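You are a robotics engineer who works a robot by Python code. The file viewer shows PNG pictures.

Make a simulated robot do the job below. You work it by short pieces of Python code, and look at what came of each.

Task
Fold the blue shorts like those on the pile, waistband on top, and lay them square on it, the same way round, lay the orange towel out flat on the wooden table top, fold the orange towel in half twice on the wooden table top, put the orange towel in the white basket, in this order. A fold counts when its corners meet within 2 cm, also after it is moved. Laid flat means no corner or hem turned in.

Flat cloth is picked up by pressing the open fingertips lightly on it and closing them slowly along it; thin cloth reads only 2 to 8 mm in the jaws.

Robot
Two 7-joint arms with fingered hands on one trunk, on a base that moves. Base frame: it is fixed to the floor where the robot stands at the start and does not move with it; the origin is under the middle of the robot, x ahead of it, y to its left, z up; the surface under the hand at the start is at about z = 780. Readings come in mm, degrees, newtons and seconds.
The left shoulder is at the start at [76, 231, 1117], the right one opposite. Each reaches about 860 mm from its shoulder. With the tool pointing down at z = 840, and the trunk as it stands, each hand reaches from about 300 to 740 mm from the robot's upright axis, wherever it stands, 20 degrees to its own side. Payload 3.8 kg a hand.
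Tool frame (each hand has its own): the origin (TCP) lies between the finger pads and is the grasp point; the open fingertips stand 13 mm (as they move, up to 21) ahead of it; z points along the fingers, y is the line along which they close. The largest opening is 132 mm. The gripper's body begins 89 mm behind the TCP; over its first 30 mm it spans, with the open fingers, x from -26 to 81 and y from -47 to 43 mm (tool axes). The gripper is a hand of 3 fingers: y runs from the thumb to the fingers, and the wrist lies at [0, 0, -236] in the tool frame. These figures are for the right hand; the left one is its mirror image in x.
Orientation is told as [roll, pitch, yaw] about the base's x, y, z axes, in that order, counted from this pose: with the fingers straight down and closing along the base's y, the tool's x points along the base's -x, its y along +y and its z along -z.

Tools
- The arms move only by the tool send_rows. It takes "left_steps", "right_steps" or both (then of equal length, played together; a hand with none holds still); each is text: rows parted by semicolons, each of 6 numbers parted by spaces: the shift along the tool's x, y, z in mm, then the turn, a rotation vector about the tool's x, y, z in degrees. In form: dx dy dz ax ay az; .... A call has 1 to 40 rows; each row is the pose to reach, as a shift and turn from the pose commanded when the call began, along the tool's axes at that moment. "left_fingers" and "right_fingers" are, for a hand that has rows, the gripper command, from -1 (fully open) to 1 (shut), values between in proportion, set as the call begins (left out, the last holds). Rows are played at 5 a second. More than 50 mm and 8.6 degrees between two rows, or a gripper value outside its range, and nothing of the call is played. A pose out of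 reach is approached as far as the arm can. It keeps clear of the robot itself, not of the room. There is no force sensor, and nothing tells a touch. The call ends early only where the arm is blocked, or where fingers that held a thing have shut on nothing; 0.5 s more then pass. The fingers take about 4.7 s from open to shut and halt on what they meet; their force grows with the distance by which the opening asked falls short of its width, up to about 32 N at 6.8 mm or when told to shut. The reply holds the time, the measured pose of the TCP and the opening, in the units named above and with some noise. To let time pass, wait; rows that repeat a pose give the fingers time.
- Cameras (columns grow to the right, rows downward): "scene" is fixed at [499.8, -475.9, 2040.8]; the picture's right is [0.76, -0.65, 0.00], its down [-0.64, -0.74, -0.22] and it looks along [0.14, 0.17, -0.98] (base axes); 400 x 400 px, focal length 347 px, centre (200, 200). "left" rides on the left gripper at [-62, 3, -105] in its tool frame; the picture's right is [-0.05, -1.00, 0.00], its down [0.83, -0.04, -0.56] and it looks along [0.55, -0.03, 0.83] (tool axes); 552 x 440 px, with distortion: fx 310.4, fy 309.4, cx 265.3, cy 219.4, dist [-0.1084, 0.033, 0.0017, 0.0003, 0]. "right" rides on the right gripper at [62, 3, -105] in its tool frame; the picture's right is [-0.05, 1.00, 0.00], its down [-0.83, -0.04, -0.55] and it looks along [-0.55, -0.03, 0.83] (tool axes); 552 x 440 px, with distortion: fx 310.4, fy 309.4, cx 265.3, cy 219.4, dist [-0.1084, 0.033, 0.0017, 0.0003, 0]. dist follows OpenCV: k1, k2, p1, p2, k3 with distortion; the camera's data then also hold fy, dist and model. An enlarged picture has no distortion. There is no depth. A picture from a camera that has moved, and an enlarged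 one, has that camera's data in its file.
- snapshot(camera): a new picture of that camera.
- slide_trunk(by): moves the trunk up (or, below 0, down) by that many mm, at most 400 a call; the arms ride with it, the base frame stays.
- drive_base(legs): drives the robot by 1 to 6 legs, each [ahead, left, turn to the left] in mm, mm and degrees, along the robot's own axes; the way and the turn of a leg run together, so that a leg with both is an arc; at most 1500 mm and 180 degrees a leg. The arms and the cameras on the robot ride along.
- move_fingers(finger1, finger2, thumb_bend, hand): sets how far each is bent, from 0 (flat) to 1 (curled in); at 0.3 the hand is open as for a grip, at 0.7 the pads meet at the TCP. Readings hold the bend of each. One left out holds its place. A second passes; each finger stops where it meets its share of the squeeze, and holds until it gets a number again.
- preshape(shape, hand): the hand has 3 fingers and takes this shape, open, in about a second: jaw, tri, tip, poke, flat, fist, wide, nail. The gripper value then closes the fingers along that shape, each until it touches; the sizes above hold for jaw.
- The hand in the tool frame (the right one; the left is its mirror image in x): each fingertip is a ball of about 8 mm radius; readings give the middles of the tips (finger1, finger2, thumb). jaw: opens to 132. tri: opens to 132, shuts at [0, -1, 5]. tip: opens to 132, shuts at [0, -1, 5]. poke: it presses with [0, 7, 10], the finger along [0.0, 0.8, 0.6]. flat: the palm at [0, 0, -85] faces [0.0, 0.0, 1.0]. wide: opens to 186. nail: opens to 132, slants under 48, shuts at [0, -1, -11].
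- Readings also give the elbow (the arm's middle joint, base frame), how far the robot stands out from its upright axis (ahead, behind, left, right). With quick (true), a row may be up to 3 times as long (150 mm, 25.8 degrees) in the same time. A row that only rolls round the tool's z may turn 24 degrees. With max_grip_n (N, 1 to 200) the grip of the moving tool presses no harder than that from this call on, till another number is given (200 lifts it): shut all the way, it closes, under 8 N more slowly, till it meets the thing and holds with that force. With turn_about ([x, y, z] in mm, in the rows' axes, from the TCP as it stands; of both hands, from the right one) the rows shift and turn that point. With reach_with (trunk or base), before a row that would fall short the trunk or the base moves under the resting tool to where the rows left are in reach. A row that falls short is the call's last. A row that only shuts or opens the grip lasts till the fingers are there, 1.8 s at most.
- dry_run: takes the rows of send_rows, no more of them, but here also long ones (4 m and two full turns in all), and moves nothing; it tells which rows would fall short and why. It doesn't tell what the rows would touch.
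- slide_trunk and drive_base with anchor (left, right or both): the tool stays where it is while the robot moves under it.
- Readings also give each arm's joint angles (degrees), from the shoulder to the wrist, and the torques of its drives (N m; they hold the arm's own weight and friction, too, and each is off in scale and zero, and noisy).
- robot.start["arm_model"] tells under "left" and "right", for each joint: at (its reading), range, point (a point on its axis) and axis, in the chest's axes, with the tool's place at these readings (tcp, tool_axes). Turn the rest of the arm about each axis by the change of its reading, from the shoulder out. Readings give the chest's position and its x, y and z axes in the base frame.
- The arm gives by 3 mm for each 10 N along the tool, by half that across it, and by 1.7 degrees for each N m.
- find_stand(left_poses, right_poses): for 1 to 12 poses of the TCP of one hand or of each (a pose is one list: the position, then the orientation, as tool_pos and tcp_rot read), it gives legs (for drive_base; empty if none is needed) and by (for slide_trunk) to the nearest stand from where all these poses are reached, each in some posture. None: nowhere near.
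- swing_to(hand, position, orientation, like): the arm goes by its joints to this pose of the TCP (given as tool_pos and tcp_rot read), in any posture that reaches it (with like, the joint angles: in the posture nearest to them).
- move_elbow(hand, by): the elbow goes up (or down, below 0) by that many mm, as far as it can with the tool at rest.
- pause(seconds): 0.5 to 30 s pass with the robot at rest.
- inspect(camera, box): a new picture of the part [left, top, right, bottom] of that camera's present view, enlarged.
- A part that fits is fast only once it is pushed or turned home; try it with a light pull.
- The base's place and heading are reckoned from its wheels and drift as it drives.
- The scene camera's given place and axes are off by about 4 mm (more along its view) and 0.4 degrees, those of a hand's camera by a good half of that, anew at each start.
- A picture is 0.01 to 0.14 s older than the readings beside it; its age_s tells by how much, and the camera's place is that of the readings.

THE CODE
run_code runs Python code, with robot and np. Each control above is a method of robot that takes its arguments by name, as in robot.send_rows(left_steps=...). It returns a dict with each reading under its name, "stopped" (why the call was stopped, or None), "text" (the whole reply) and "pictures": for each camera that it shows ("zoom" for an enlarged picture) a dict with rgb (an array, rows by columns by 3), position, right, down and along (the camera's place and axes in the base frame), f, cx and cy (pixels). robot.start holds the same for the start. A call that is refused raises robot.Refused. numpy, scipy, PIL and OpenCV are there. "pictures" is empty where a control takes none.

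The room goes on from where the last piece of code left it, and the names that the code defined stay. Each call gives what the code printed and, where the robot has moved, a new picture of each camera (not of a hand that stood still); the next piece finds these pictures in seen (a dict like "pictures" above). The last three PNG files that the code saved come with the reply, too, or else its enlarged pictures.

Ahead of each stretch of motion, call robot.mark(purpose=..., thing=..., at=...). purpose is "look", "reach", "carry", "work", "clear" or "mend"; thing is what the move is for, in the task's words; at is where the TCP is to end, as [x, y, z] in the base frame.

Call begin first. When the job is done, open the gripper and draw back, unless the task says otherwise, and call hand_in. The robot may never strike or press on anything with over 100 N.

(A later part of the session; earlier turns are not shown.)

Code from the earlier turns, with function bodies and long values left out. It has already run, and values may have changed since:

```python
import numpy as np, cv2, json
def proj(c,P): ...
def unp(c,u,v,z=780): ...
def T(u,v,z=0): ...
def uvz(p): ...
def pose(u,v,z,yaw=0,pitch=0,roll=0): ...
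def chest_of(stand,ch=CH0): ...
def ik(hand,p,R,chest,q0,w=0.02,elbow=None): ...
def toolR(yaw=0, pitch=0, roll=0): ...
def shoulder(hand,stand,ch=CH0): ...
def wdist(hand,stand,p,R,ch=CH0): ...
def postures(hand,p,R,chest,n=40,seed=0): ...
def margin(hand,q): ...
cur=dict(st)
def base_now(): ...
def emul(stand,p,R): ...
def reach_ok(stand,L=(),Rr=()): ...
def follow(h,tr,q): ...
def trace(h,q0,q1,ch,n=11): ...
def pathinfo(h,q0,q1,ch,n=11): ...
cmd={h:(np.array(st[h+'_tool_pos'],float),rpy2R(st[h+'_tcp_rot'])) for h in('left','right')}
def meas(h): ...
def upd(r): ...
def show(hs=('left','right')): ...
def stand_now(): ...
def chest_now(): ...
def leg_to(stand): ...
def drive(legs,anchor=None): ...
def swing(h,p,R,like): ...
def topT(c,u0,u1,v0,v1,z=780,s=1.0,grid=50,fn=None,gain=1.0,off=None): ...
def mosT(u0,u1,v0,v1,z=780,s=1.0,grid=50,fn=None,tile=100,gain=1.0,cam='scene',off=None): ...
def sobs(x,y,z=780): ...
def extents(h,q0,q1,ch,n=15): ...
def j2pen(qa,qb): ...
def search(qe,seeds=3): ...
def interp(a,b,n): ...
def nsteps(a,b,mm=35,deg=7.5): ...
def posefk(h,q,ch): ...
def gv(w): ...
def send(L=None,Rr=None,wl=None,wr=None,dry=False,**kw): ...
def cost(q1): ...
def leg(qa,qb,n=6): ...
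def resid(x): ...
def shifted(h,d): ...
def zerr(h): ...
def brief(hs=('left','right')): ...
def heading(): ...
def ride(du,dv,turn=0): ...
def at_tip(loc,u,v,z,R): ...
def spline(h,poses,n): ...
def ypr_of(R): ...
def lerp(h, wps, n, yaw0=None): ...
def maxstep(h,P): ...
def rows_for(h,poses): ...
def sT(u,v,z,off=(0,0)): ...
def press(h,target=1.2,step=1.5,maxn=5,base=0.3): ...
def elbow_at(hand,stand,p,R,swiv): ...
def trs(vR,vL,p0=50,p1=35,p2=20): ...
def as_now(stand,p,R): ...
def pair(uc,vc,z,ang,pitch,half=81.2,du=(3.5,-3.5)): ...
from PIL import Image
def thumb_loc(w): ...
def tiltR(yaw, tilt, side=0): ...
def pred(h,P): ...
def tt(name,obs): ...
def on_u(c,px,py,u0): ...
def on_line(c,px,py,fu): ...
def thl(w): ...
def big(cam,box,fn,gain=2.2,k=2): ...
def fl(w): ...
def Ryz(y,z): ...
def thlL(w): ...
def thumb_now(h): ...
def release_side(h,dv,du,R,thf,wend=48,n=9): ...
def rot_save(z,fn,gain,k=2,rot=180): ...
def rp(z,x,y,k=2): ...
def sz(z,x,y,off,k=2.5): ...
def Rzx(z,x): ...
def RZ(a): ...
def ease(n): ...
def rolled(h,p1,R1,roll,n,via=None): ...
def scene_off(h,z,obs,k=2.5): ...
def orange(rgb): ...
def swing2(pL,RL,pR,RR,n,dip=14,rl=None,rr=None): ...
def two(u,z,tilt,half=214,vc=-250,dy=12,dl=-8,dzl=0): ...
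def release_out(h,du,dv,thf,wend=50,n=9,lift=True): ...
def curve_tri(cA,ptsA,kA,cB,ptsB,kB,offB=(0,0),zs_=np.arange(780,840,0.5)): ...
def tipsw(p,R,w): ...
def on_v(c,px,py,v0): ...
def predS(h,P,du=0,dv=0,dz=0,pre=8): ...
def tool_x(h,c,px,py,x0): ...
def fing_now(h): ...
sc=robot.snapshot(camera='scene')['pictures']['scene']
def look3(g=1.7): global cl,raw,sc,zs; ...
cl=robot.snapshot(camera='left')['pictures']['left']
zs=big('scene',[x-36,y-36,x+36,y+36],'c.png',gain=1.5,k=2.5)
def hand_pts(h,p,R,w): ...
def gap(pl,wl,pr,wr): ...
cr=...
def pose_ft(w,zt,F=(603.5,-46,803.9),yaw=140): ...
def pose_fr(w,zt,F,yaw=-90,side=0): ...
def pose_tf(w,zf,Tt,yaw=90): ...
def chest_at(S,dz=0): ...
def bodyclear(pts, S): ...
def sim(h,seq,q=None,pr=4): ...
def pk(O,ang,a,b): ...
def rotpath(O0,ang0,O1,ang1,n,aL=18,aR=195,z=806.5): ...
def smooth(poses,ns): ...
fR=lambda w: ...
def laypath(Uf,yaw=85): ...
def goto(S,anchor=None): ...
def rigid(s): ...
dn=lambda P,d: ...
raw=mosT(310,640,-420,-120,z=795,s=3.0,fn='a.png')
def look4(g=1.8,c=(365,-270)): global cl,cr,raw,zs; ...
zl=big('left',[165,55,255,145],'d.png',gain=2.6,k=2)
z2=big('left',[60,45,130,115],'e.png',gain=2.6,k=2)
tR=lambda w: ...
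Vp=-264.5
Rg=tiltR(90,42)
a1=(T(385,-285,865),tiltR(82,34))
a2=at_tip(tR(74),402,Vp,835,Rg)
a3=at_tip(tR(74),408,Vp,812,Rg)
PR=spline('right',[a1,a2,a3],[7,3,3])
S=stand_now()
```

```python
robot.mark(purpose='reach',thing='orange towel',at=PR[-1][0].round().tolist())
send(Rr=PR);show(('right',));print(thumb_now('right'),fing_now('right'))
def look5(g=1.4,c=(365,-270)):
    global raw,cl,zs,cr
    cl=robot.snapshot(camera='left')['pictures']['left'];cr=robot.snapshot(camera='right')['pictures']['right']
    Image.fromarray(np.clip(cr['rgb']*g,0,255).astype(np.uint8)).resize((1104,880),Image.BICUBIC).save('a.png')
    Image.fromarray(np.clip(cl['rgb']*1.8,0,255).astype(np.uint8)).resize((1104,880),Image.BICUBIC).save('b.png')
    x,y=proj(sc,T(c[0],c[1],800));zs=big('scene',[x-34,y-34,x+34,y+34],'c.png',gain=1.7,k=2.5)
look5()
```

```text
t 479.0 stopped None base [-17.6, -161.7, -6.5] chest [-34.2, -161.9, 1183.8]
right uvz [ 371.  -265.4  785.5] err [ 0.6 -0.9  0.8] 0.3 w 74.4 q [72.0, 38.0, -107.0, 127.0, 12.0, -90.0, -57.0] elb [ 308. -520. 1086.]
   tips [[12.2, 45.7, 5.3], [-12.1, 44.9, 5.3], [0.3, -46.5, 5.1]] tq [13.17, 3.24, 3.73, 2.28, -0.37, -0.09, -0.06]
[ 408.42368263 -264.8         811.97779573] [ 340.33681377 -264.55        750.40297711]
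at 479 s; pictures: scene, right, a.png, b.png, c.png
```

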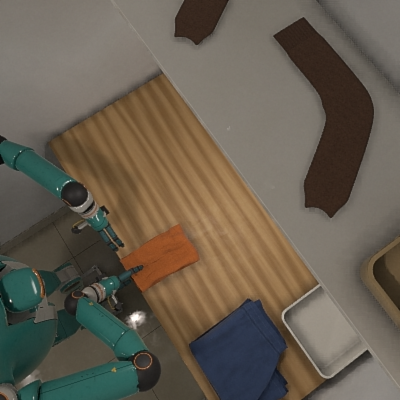

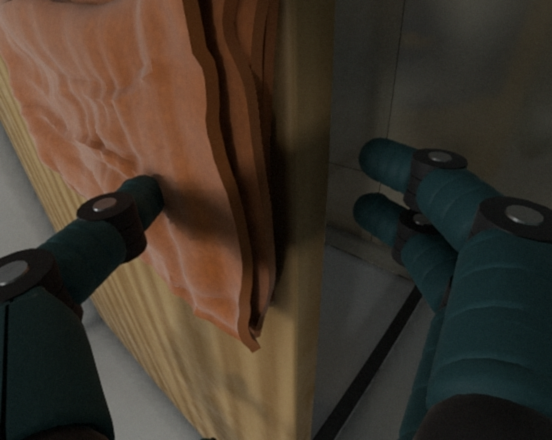

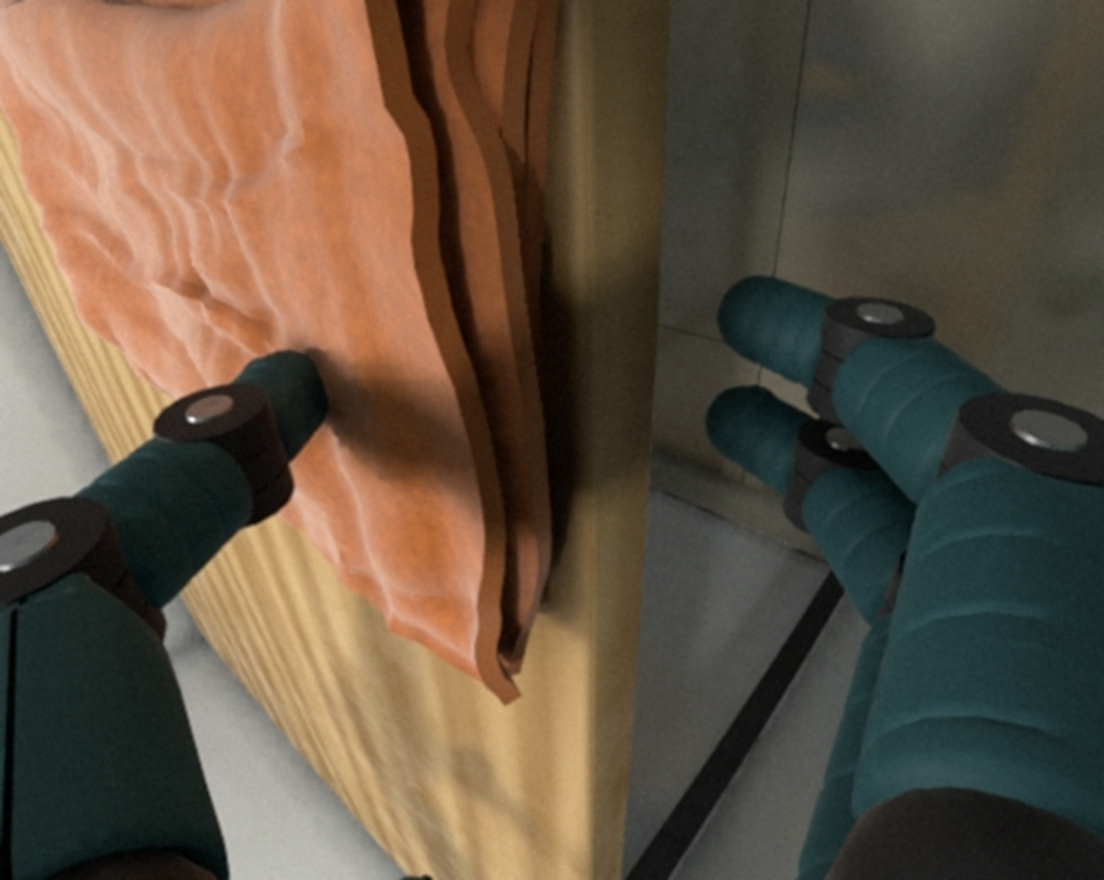

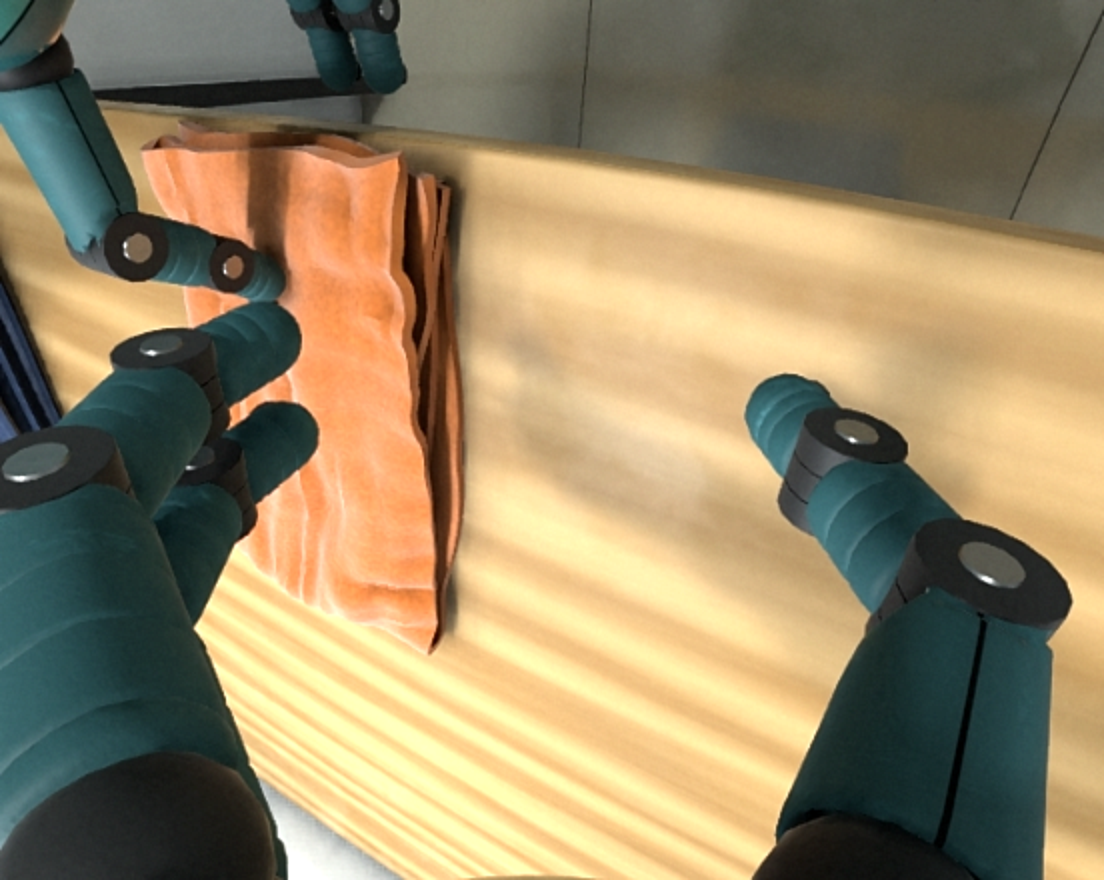

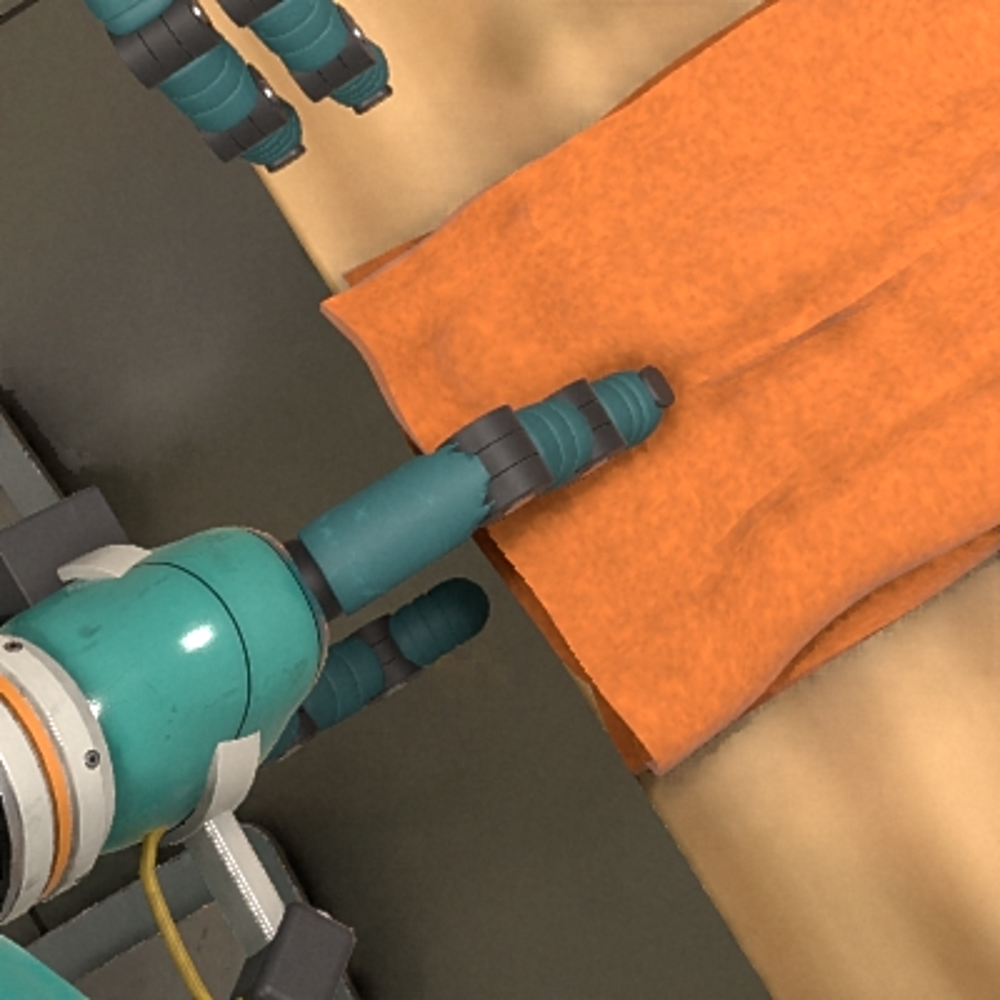

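```python
for p in [(598,50),(592,400),(588,700)]: print('top edge',uvz(unp(cr,p[0]/2,p[1]/2,778)).round(1))
for p in [(667,50),(652,400),(634,700)]: print('low edge',[uvz(unp(cr,p[0]/2,p[1]/2,z)).round(1).tolist() for z in (760,755)])
offR=scene_off('right',zs,{2:(640,397),0:(460,607)})
for p in [(553,50),(545,230),(548,600)]: print('L1 hem',uvz(unp(cr,p[0]/2,p[1]/2,780)).round(1))
for p in [(520,250),(540,400),(550,530)]: print('L3 hem bottom',uvz(unp(cr,p[0]/2,p[1]/2,789)).round(1))
```

```text
top edge [ 361.  -326.4  778. ]
top edge [ 362.6 -266.4  778. ]
top edge [ 363.8 -165.3  778. ]
low edge [[360.3, -325.8, 760.0], [363.3, -325.7, 755.0]]
low edge [[360.0, -258.9, 760.0], [363.0, -255.5, 755.0]]
low edge [[359.2, -148.4, 760.0], [362.2, -139.6, 755.0]]
off [[3.3, 2.2, 0.0], [5.9, 1.4, 0.0]]
L1 hem [ 367.9 -326.6  780. ]
L1 hem [ 371.1 -298.7  780. ]
L1 hem [ 375.6 -201.9  780. ]
L3 hem bottom [ 368.8 -297.8  789. ]
L3 hem bottom [ 366.2 -270.3  789. ]
L3 hem bottom [ 365.3 -238.8  789. ]
at 479 s; pictures: none, as the robot has not moved
```

```python
thR=np.array(cur['right_fingertips'][2]);Vp=-265.5
robot.mark(purpose='work',thing='orange towel',at=at_tip(thR,375,Vp,801.5,Rg)[0].round().tolist())
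send(Rr=spline('right',[at_tip(thR,414,Vp,811,Rg),at_tip(thR,415,Vp,801.5,Rg)],[1,2]));print(zerr('right'),cur['right_fingertips'])
send(Rr=spline('right',[at_tip(thR,375,Vp,801.5,Rg)],[6]));show(('right',));look5()
```

```text
1.9245345857522125 [[12.2, 45.7, 5.3], [-12.1, 44.9, 5.3], [0.1, -46.6, 4.3]]
t 481.4 stopped None base [-17.6, -161.8, -6.5] chest [-34.4, -161.8, 1183.9]
right uvz [ 338.  -265.3  776.2] err [ 1.  -0.1  2. ] 0.4 w 74.7 q [69.0, 36.0, -110.0, 130.0, 8.0, -95.0, -55.0] elb [ 303. -512. 1066.]
   tips [[12.2, 45.7, 5.3], [-12.1, 44.9, 5.3], [-0.1, -46.0, 4.5]] tq [11.38, 2.03, 2.98, 2.96, -0.15, -0.09, 0.03]
at 481 s; pictures: scene, right, a.png, b.png, c.png
```

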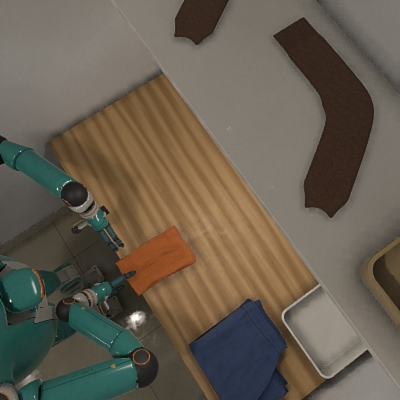

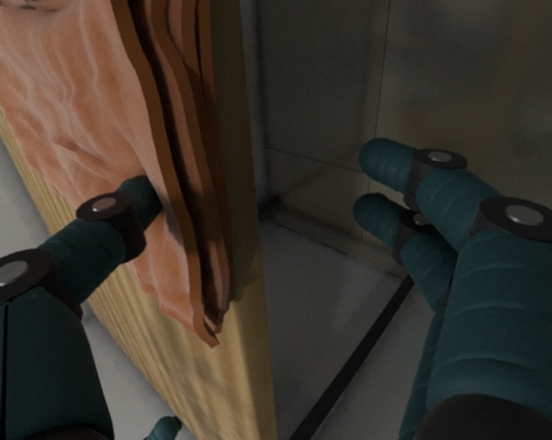

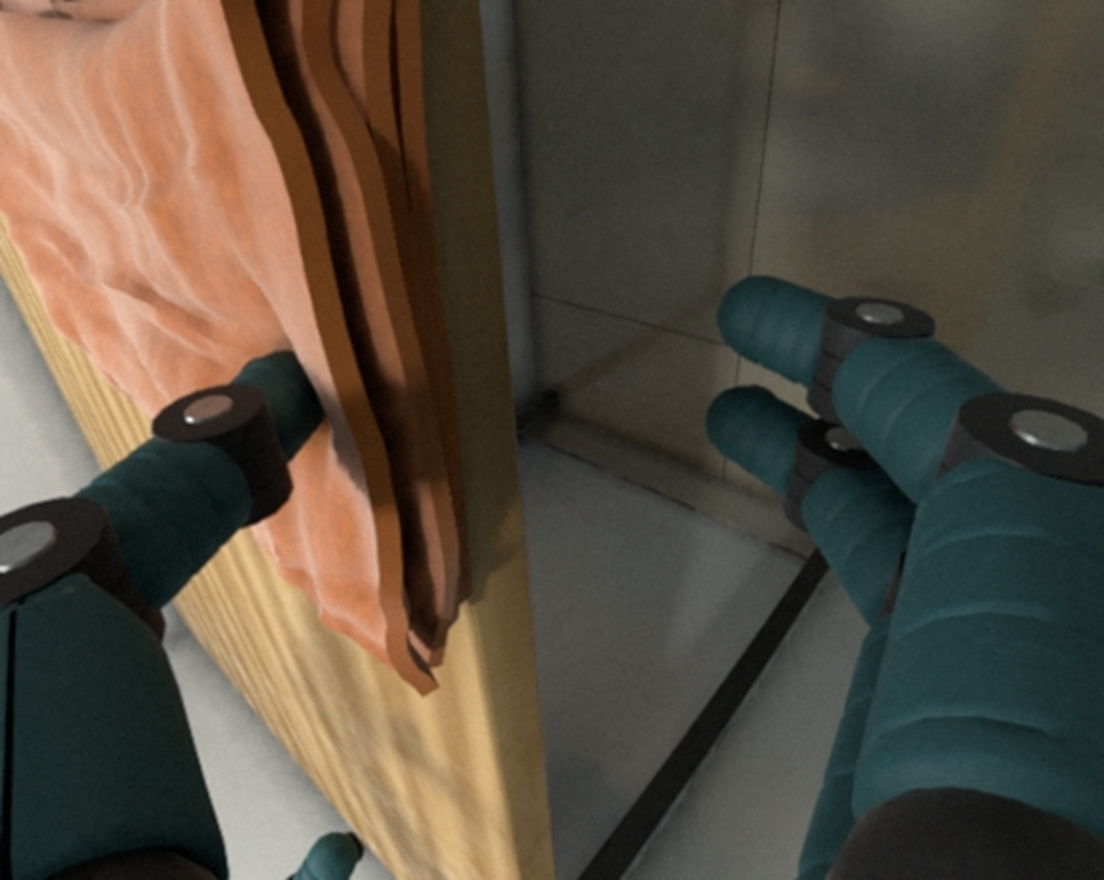

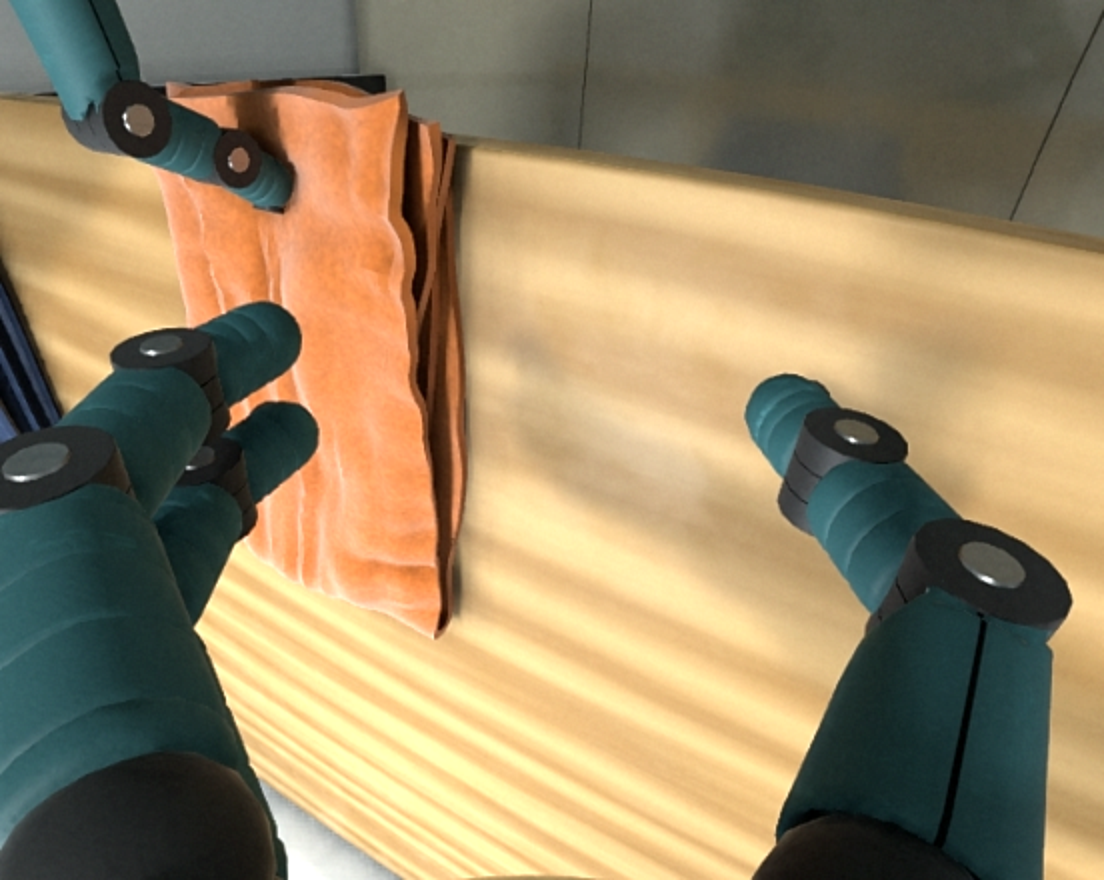

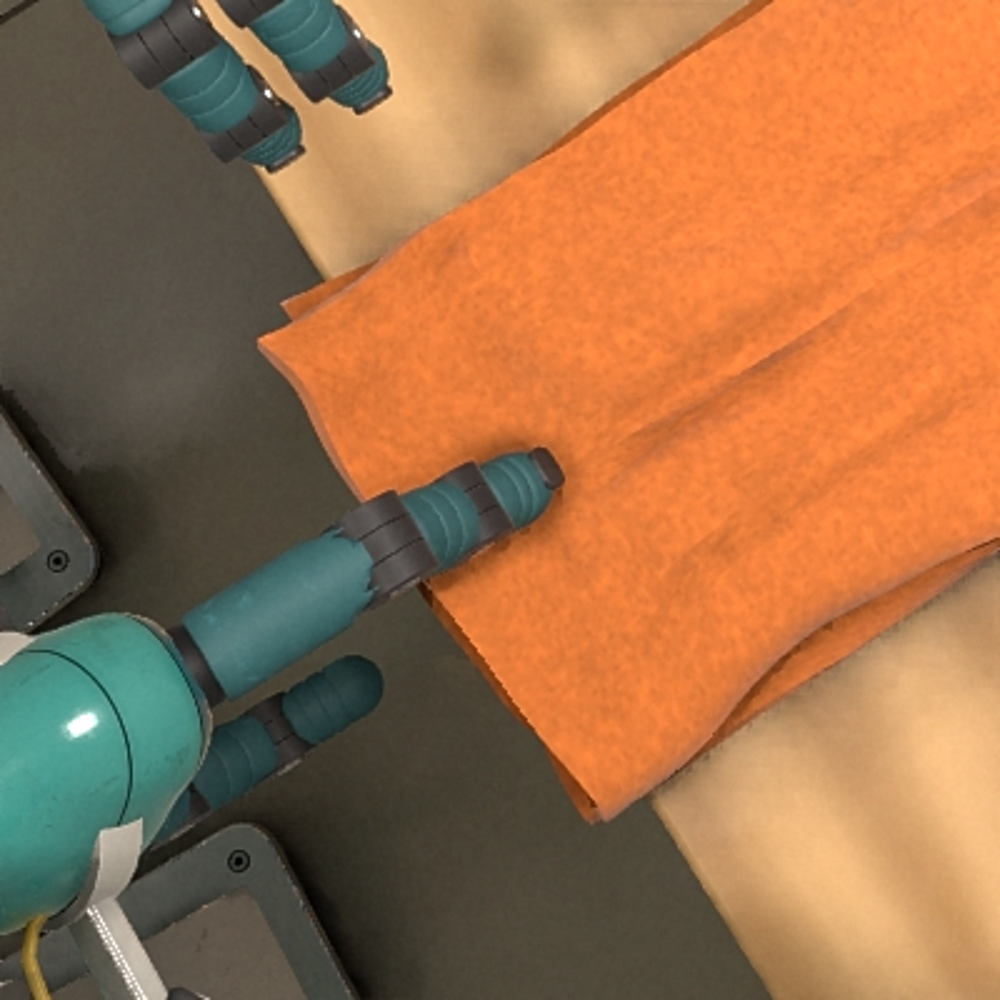

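```python
for p in [(258,341),(282,303),(595,823)]: print('scene',uvz(unp(zs,p[0]/2.5,p[1]/2.5,798)).round(1))
PR=spline('right',[at_tip(thR,378,Vp,815,Rg),at_tip(thR,402,Vp,816,Rg),at_tip(thR,404,Vp,802,Rg),at_tip(thR,377,Vp,802,Rg)],[2,2,2,6])
robot.mark(purpose='work',thing='orange towel',at=PR[-1][0].round().tolist())
send(Rr=PR);show(('right',));look5()
```

```text
scene [ 335.3 -203.6  798. ]
scene [ 344.7 -199.2  798. ]
scene [ 342.8 -343.7  798. ]
t 484.2 stopped None base [-17.6, -161.7, -6.5] chest [-34.4, -161.8, 1183.9]
right uvz [ 339.9 -266.   776.5] err [ 0.9 -0.8  1.8] 0.3 w 74.4 q [69.0, 36.0, -110.0, 130.0, 8.0, -95.0, -55.0] elb [ 302. -515. 1066.]
   tips [[12.2, 45.7, 5.3], [-12.1, 44.9, 5.3], [-0.1, -47.6, 4.1]] tq [12.0, 2.24, 3.27, 2.74, -0.14, -0.09, -0.03]
at 484 s; pictures: scene, a.png, b.png, c.png
```

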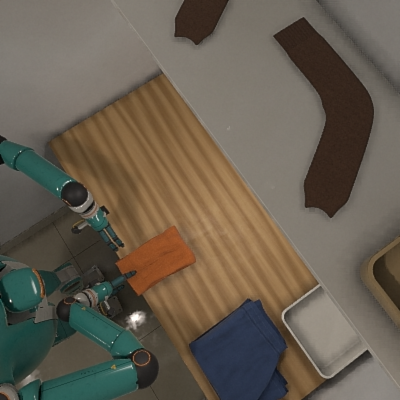

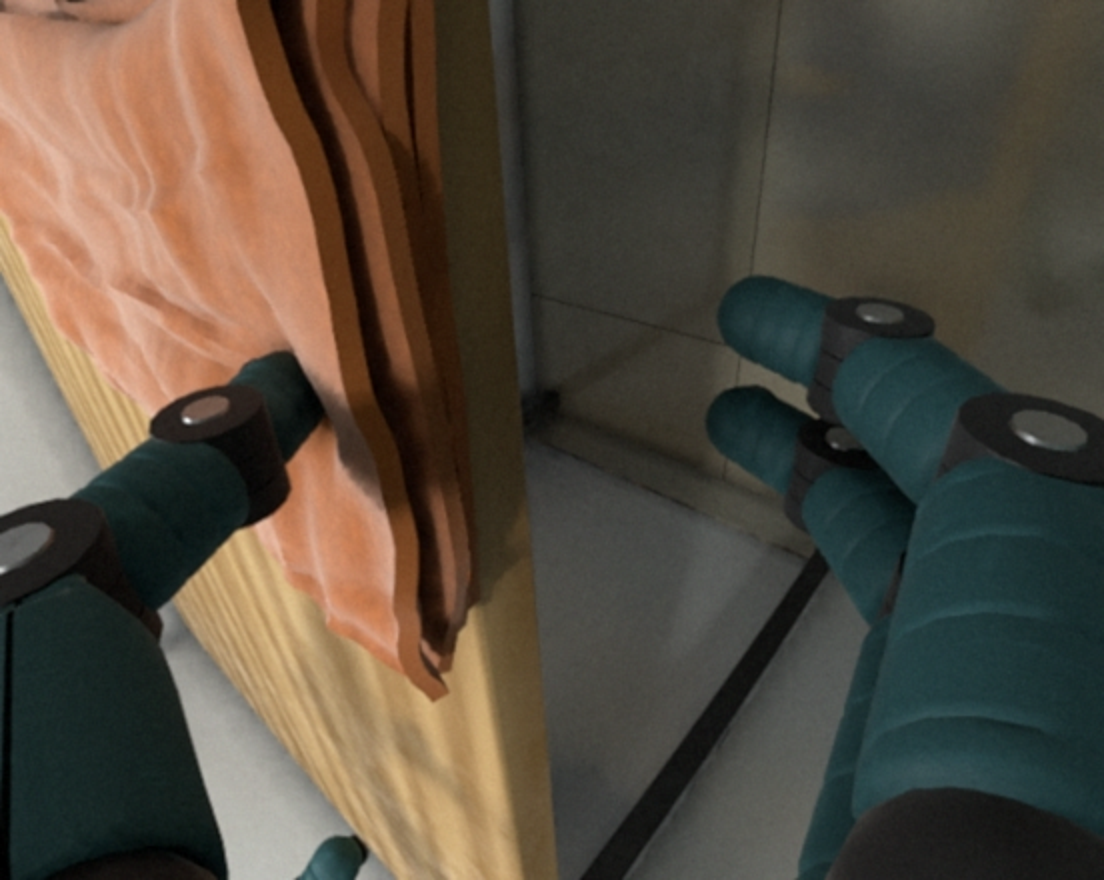

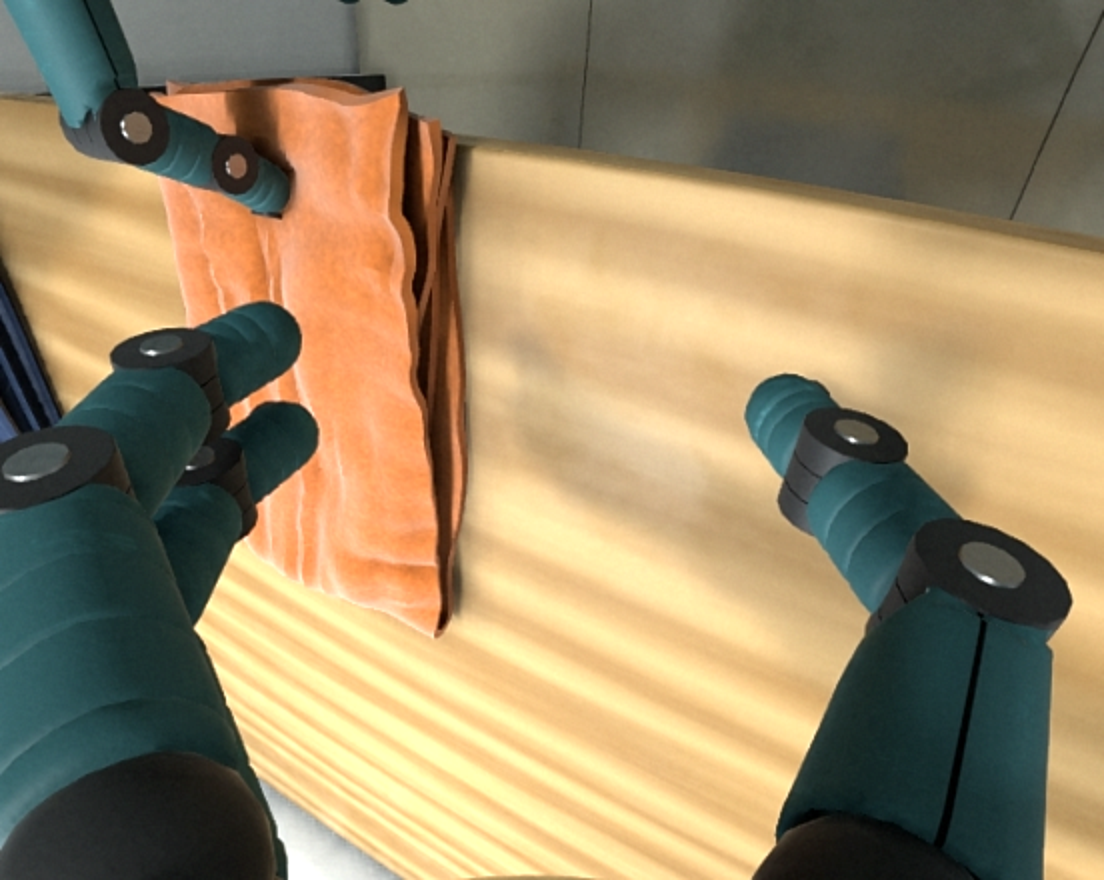

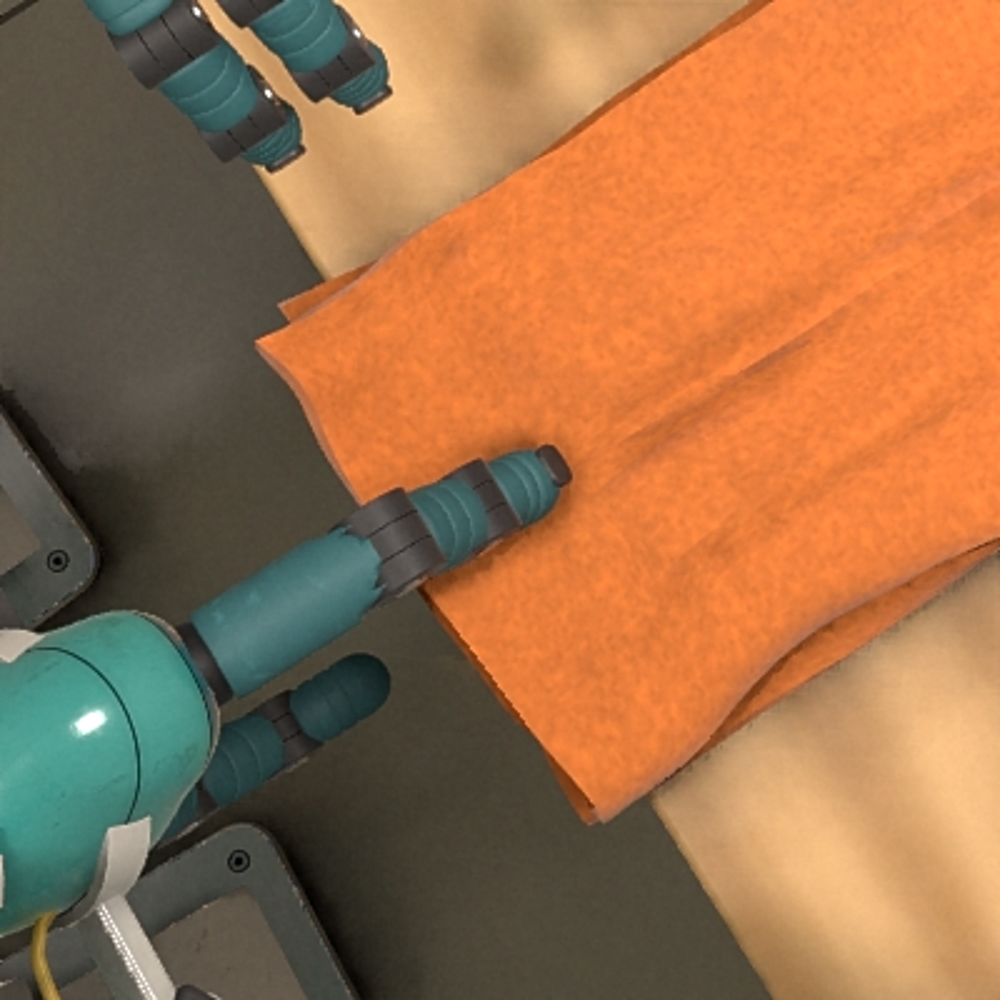

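```python
PR=spline('right',[at_tip(thR,380,Vp,813,Rg),at_tip(thR,397,Vp,814,Rg),at_tip(thR,399,Vp,799,Rg)],[2,2,2])
send(Rr=PR);print(zerr('right'),cur['right_fingertips'],cur['right_joint torques'])
send(Rr=spline('right',[at_tip(thR,377,Vp,799,Rg)],[5]));show(('right',));look5()
```

```text
2.024534585752235 [[12.2, 45.7, 5.3], [-12.1, 44.9, 5.3], [-0.1, -47.6, 4.1]] [12.03, 2.22, 3.06, 2.26, -0.19, -0.05, 0.03]
t 487.2 stopped None base [-17.6, -161.7, -6.5] chest [-34.4, -161.8, 1183.9]
right uvz [ 339.7 -266.1  773.6] err [ 0.7 -0.9  1.9] 0.3 w 73.9 q [69.0, 36.0, -110.0, 129.0, 8.0, -95.0, -56.0] elb [ 300. -515. 1063.]
   tips [[12.2, 45.7, 5.3], [-12.1, 44.9, 5.3], [-0.1, -47.6, 4.1]] tq [11.4, 1.88, 3.01, 2.58, -0.01, 0.06, -0.03]
at 487 s; pictures: scene, a.png, b.png, c.png
```

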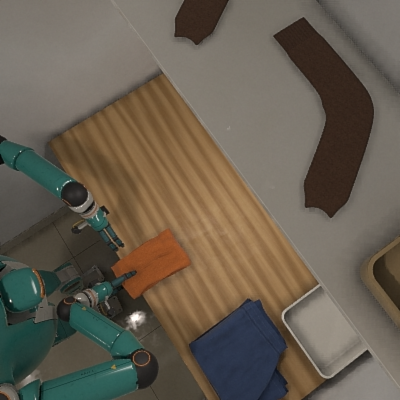

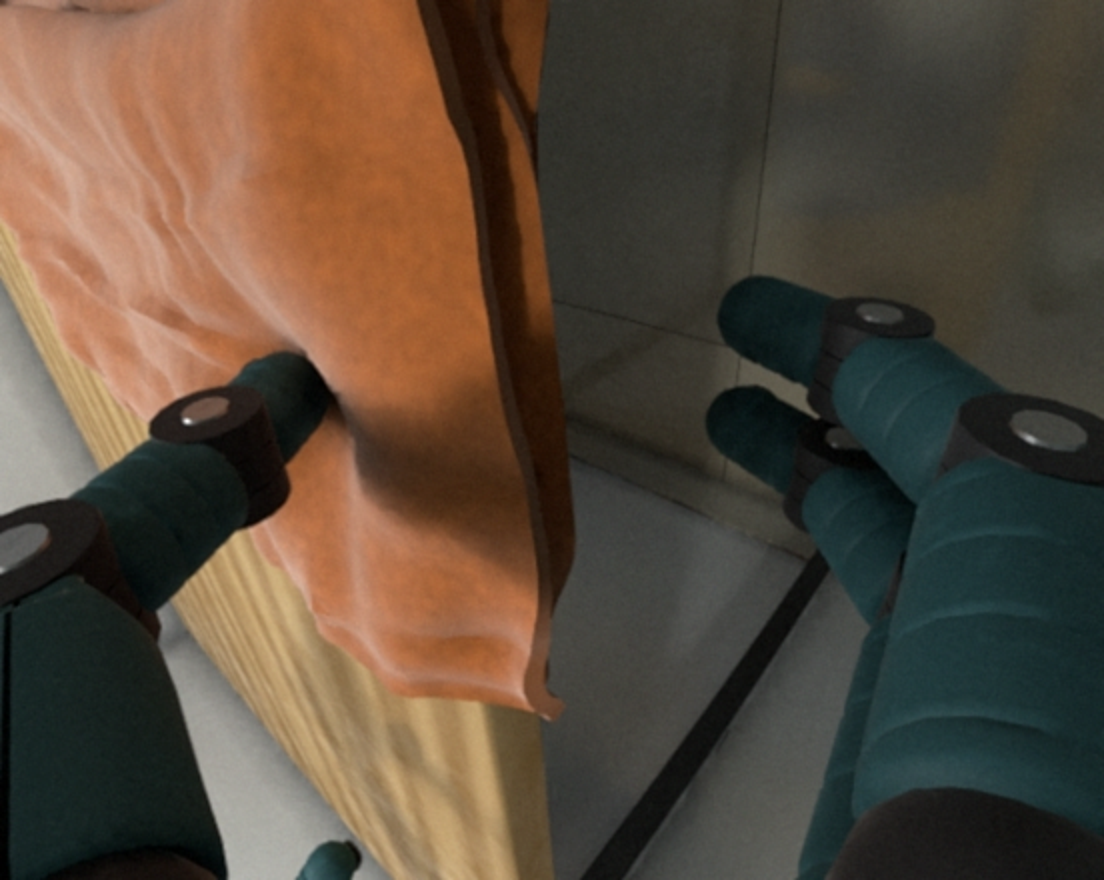

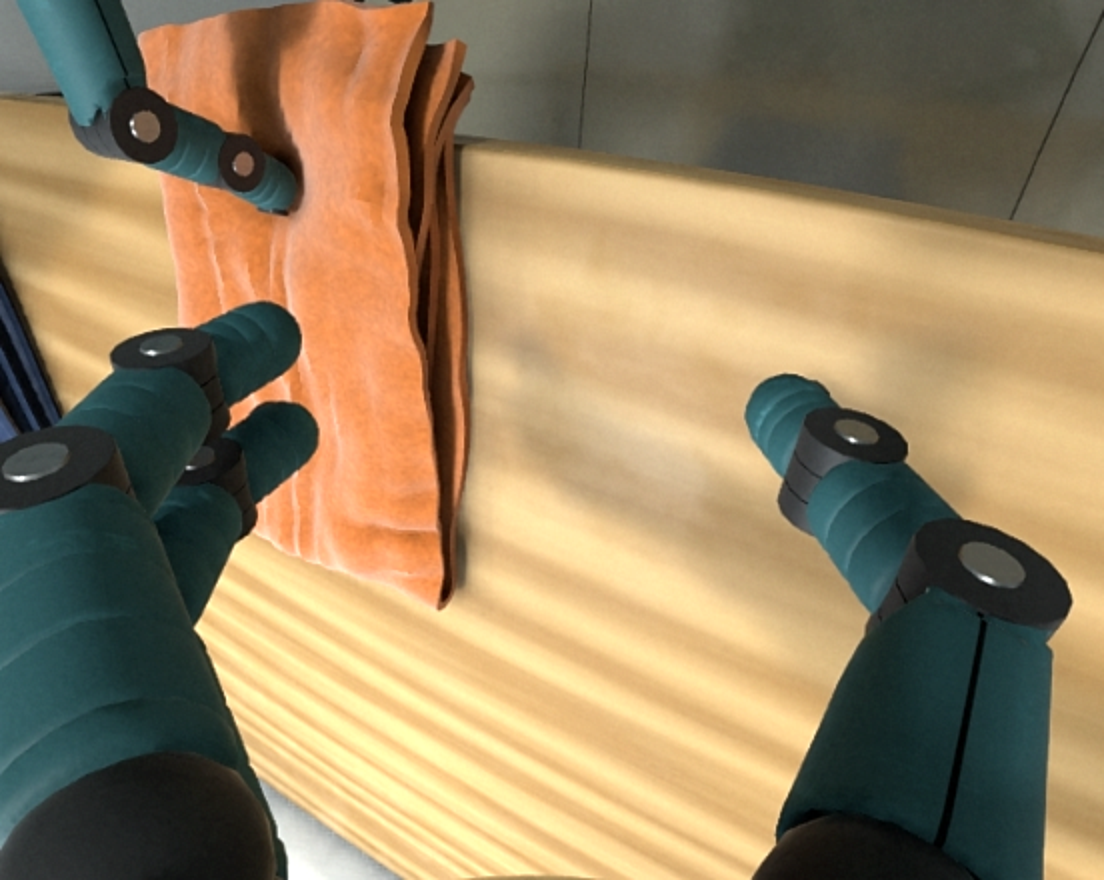

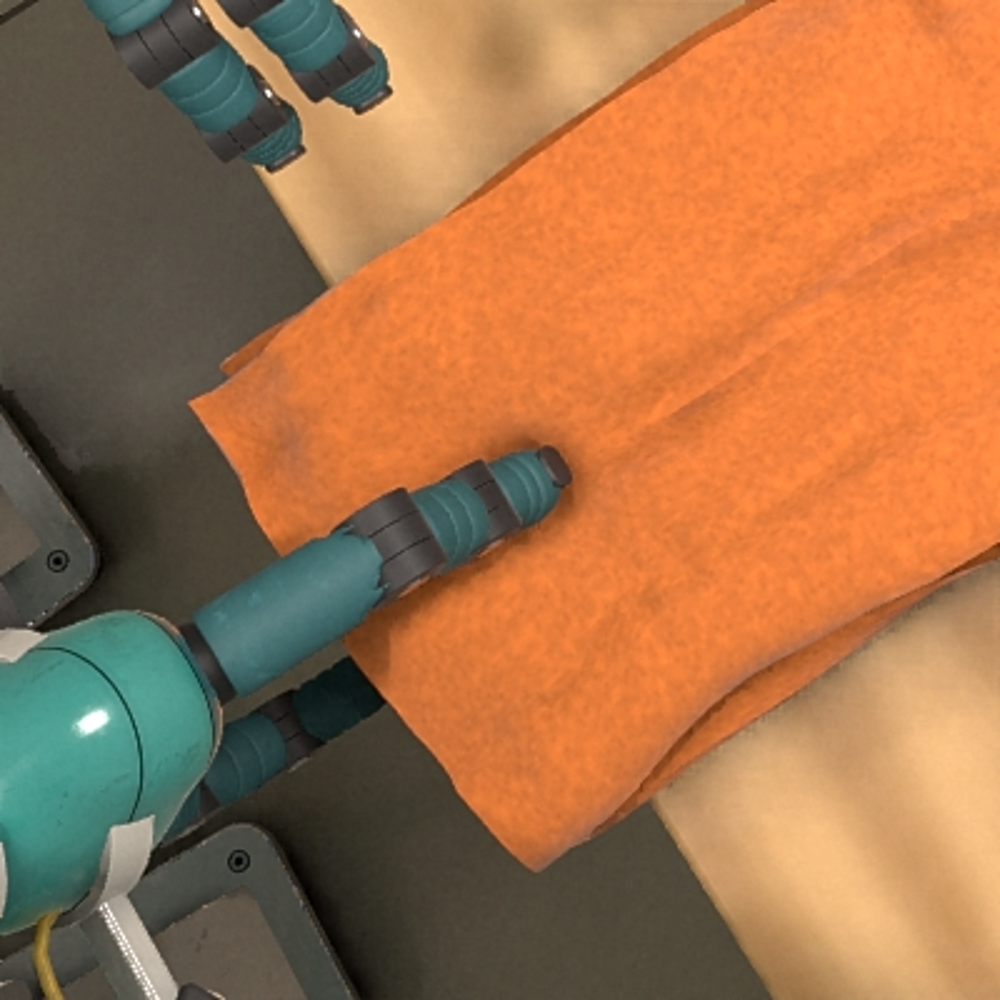

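```python
Rg=tiltR(90,50);fRn=np.array([0,45.3,5.3])
PR=spline('right',[at_tip(fRn,314,Vp,746,tiltR(90,46)),at_tip(fRn,326,Vp,746,Rg),at_tip(fRn,345,Vp,746,Rg)],[2,1,2])
for p in PR: print(uvz(p[0]+p[1]@thR).round(),uvz(p[0]+p[1]@fRn).round())
r=send(Rr=PR,dry=True)
if 'every row' in r['text']:
    robot.mark(purpose='reach',thing='orange towel',at=PR[-1][0].round().tolist())
    send(Rr=PR);show(('right',));look5();zl=big('left',[130,0,270,110],'d.png',gain=2.4,k=2)
```

```text
[ 377. -266.  807.] [ 311. -265.  743.]
[ 378. -266.  812.] [ 314. -265.  746.]
[ 385. -266.  816.] [ 326. -266.  746.]
[ 394. -266.  816.] [ 335. -266.  746.]
[ 404. -266.  816.] [ 345. -265.  746.]
every row is in reach
right fingertips at the last pose, as now bent (base frame): [[312.0, -315.0, 748.0], [315.0, -291.0, 748.0], [370.0, -310.0, 819.0]]
t 488.7 stopped None base [-17.6, -161.7, -6.5] chest [-34.4, -161.8, 1183.9]
right uvz [ 371.  -266.   785.5] err [ 0.9 -0.5  1.4] 0.4 w 73.1 q [70.0, 35.0, -112.0, 126.0, 1.0, -97.0, -54.0] elb [ 304. -509. 1068.]
   tips [[12.2, 45.7, 5.3], [-12.1, 44.9, 5.3], [0.5, -45.8, 4.1]] tq [13.71, 2.76, 3.39, 2.44, -0.27, -0.14, -0.07]
at 489 s; pictures: scene, right, b.png, c.png, d.png
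```

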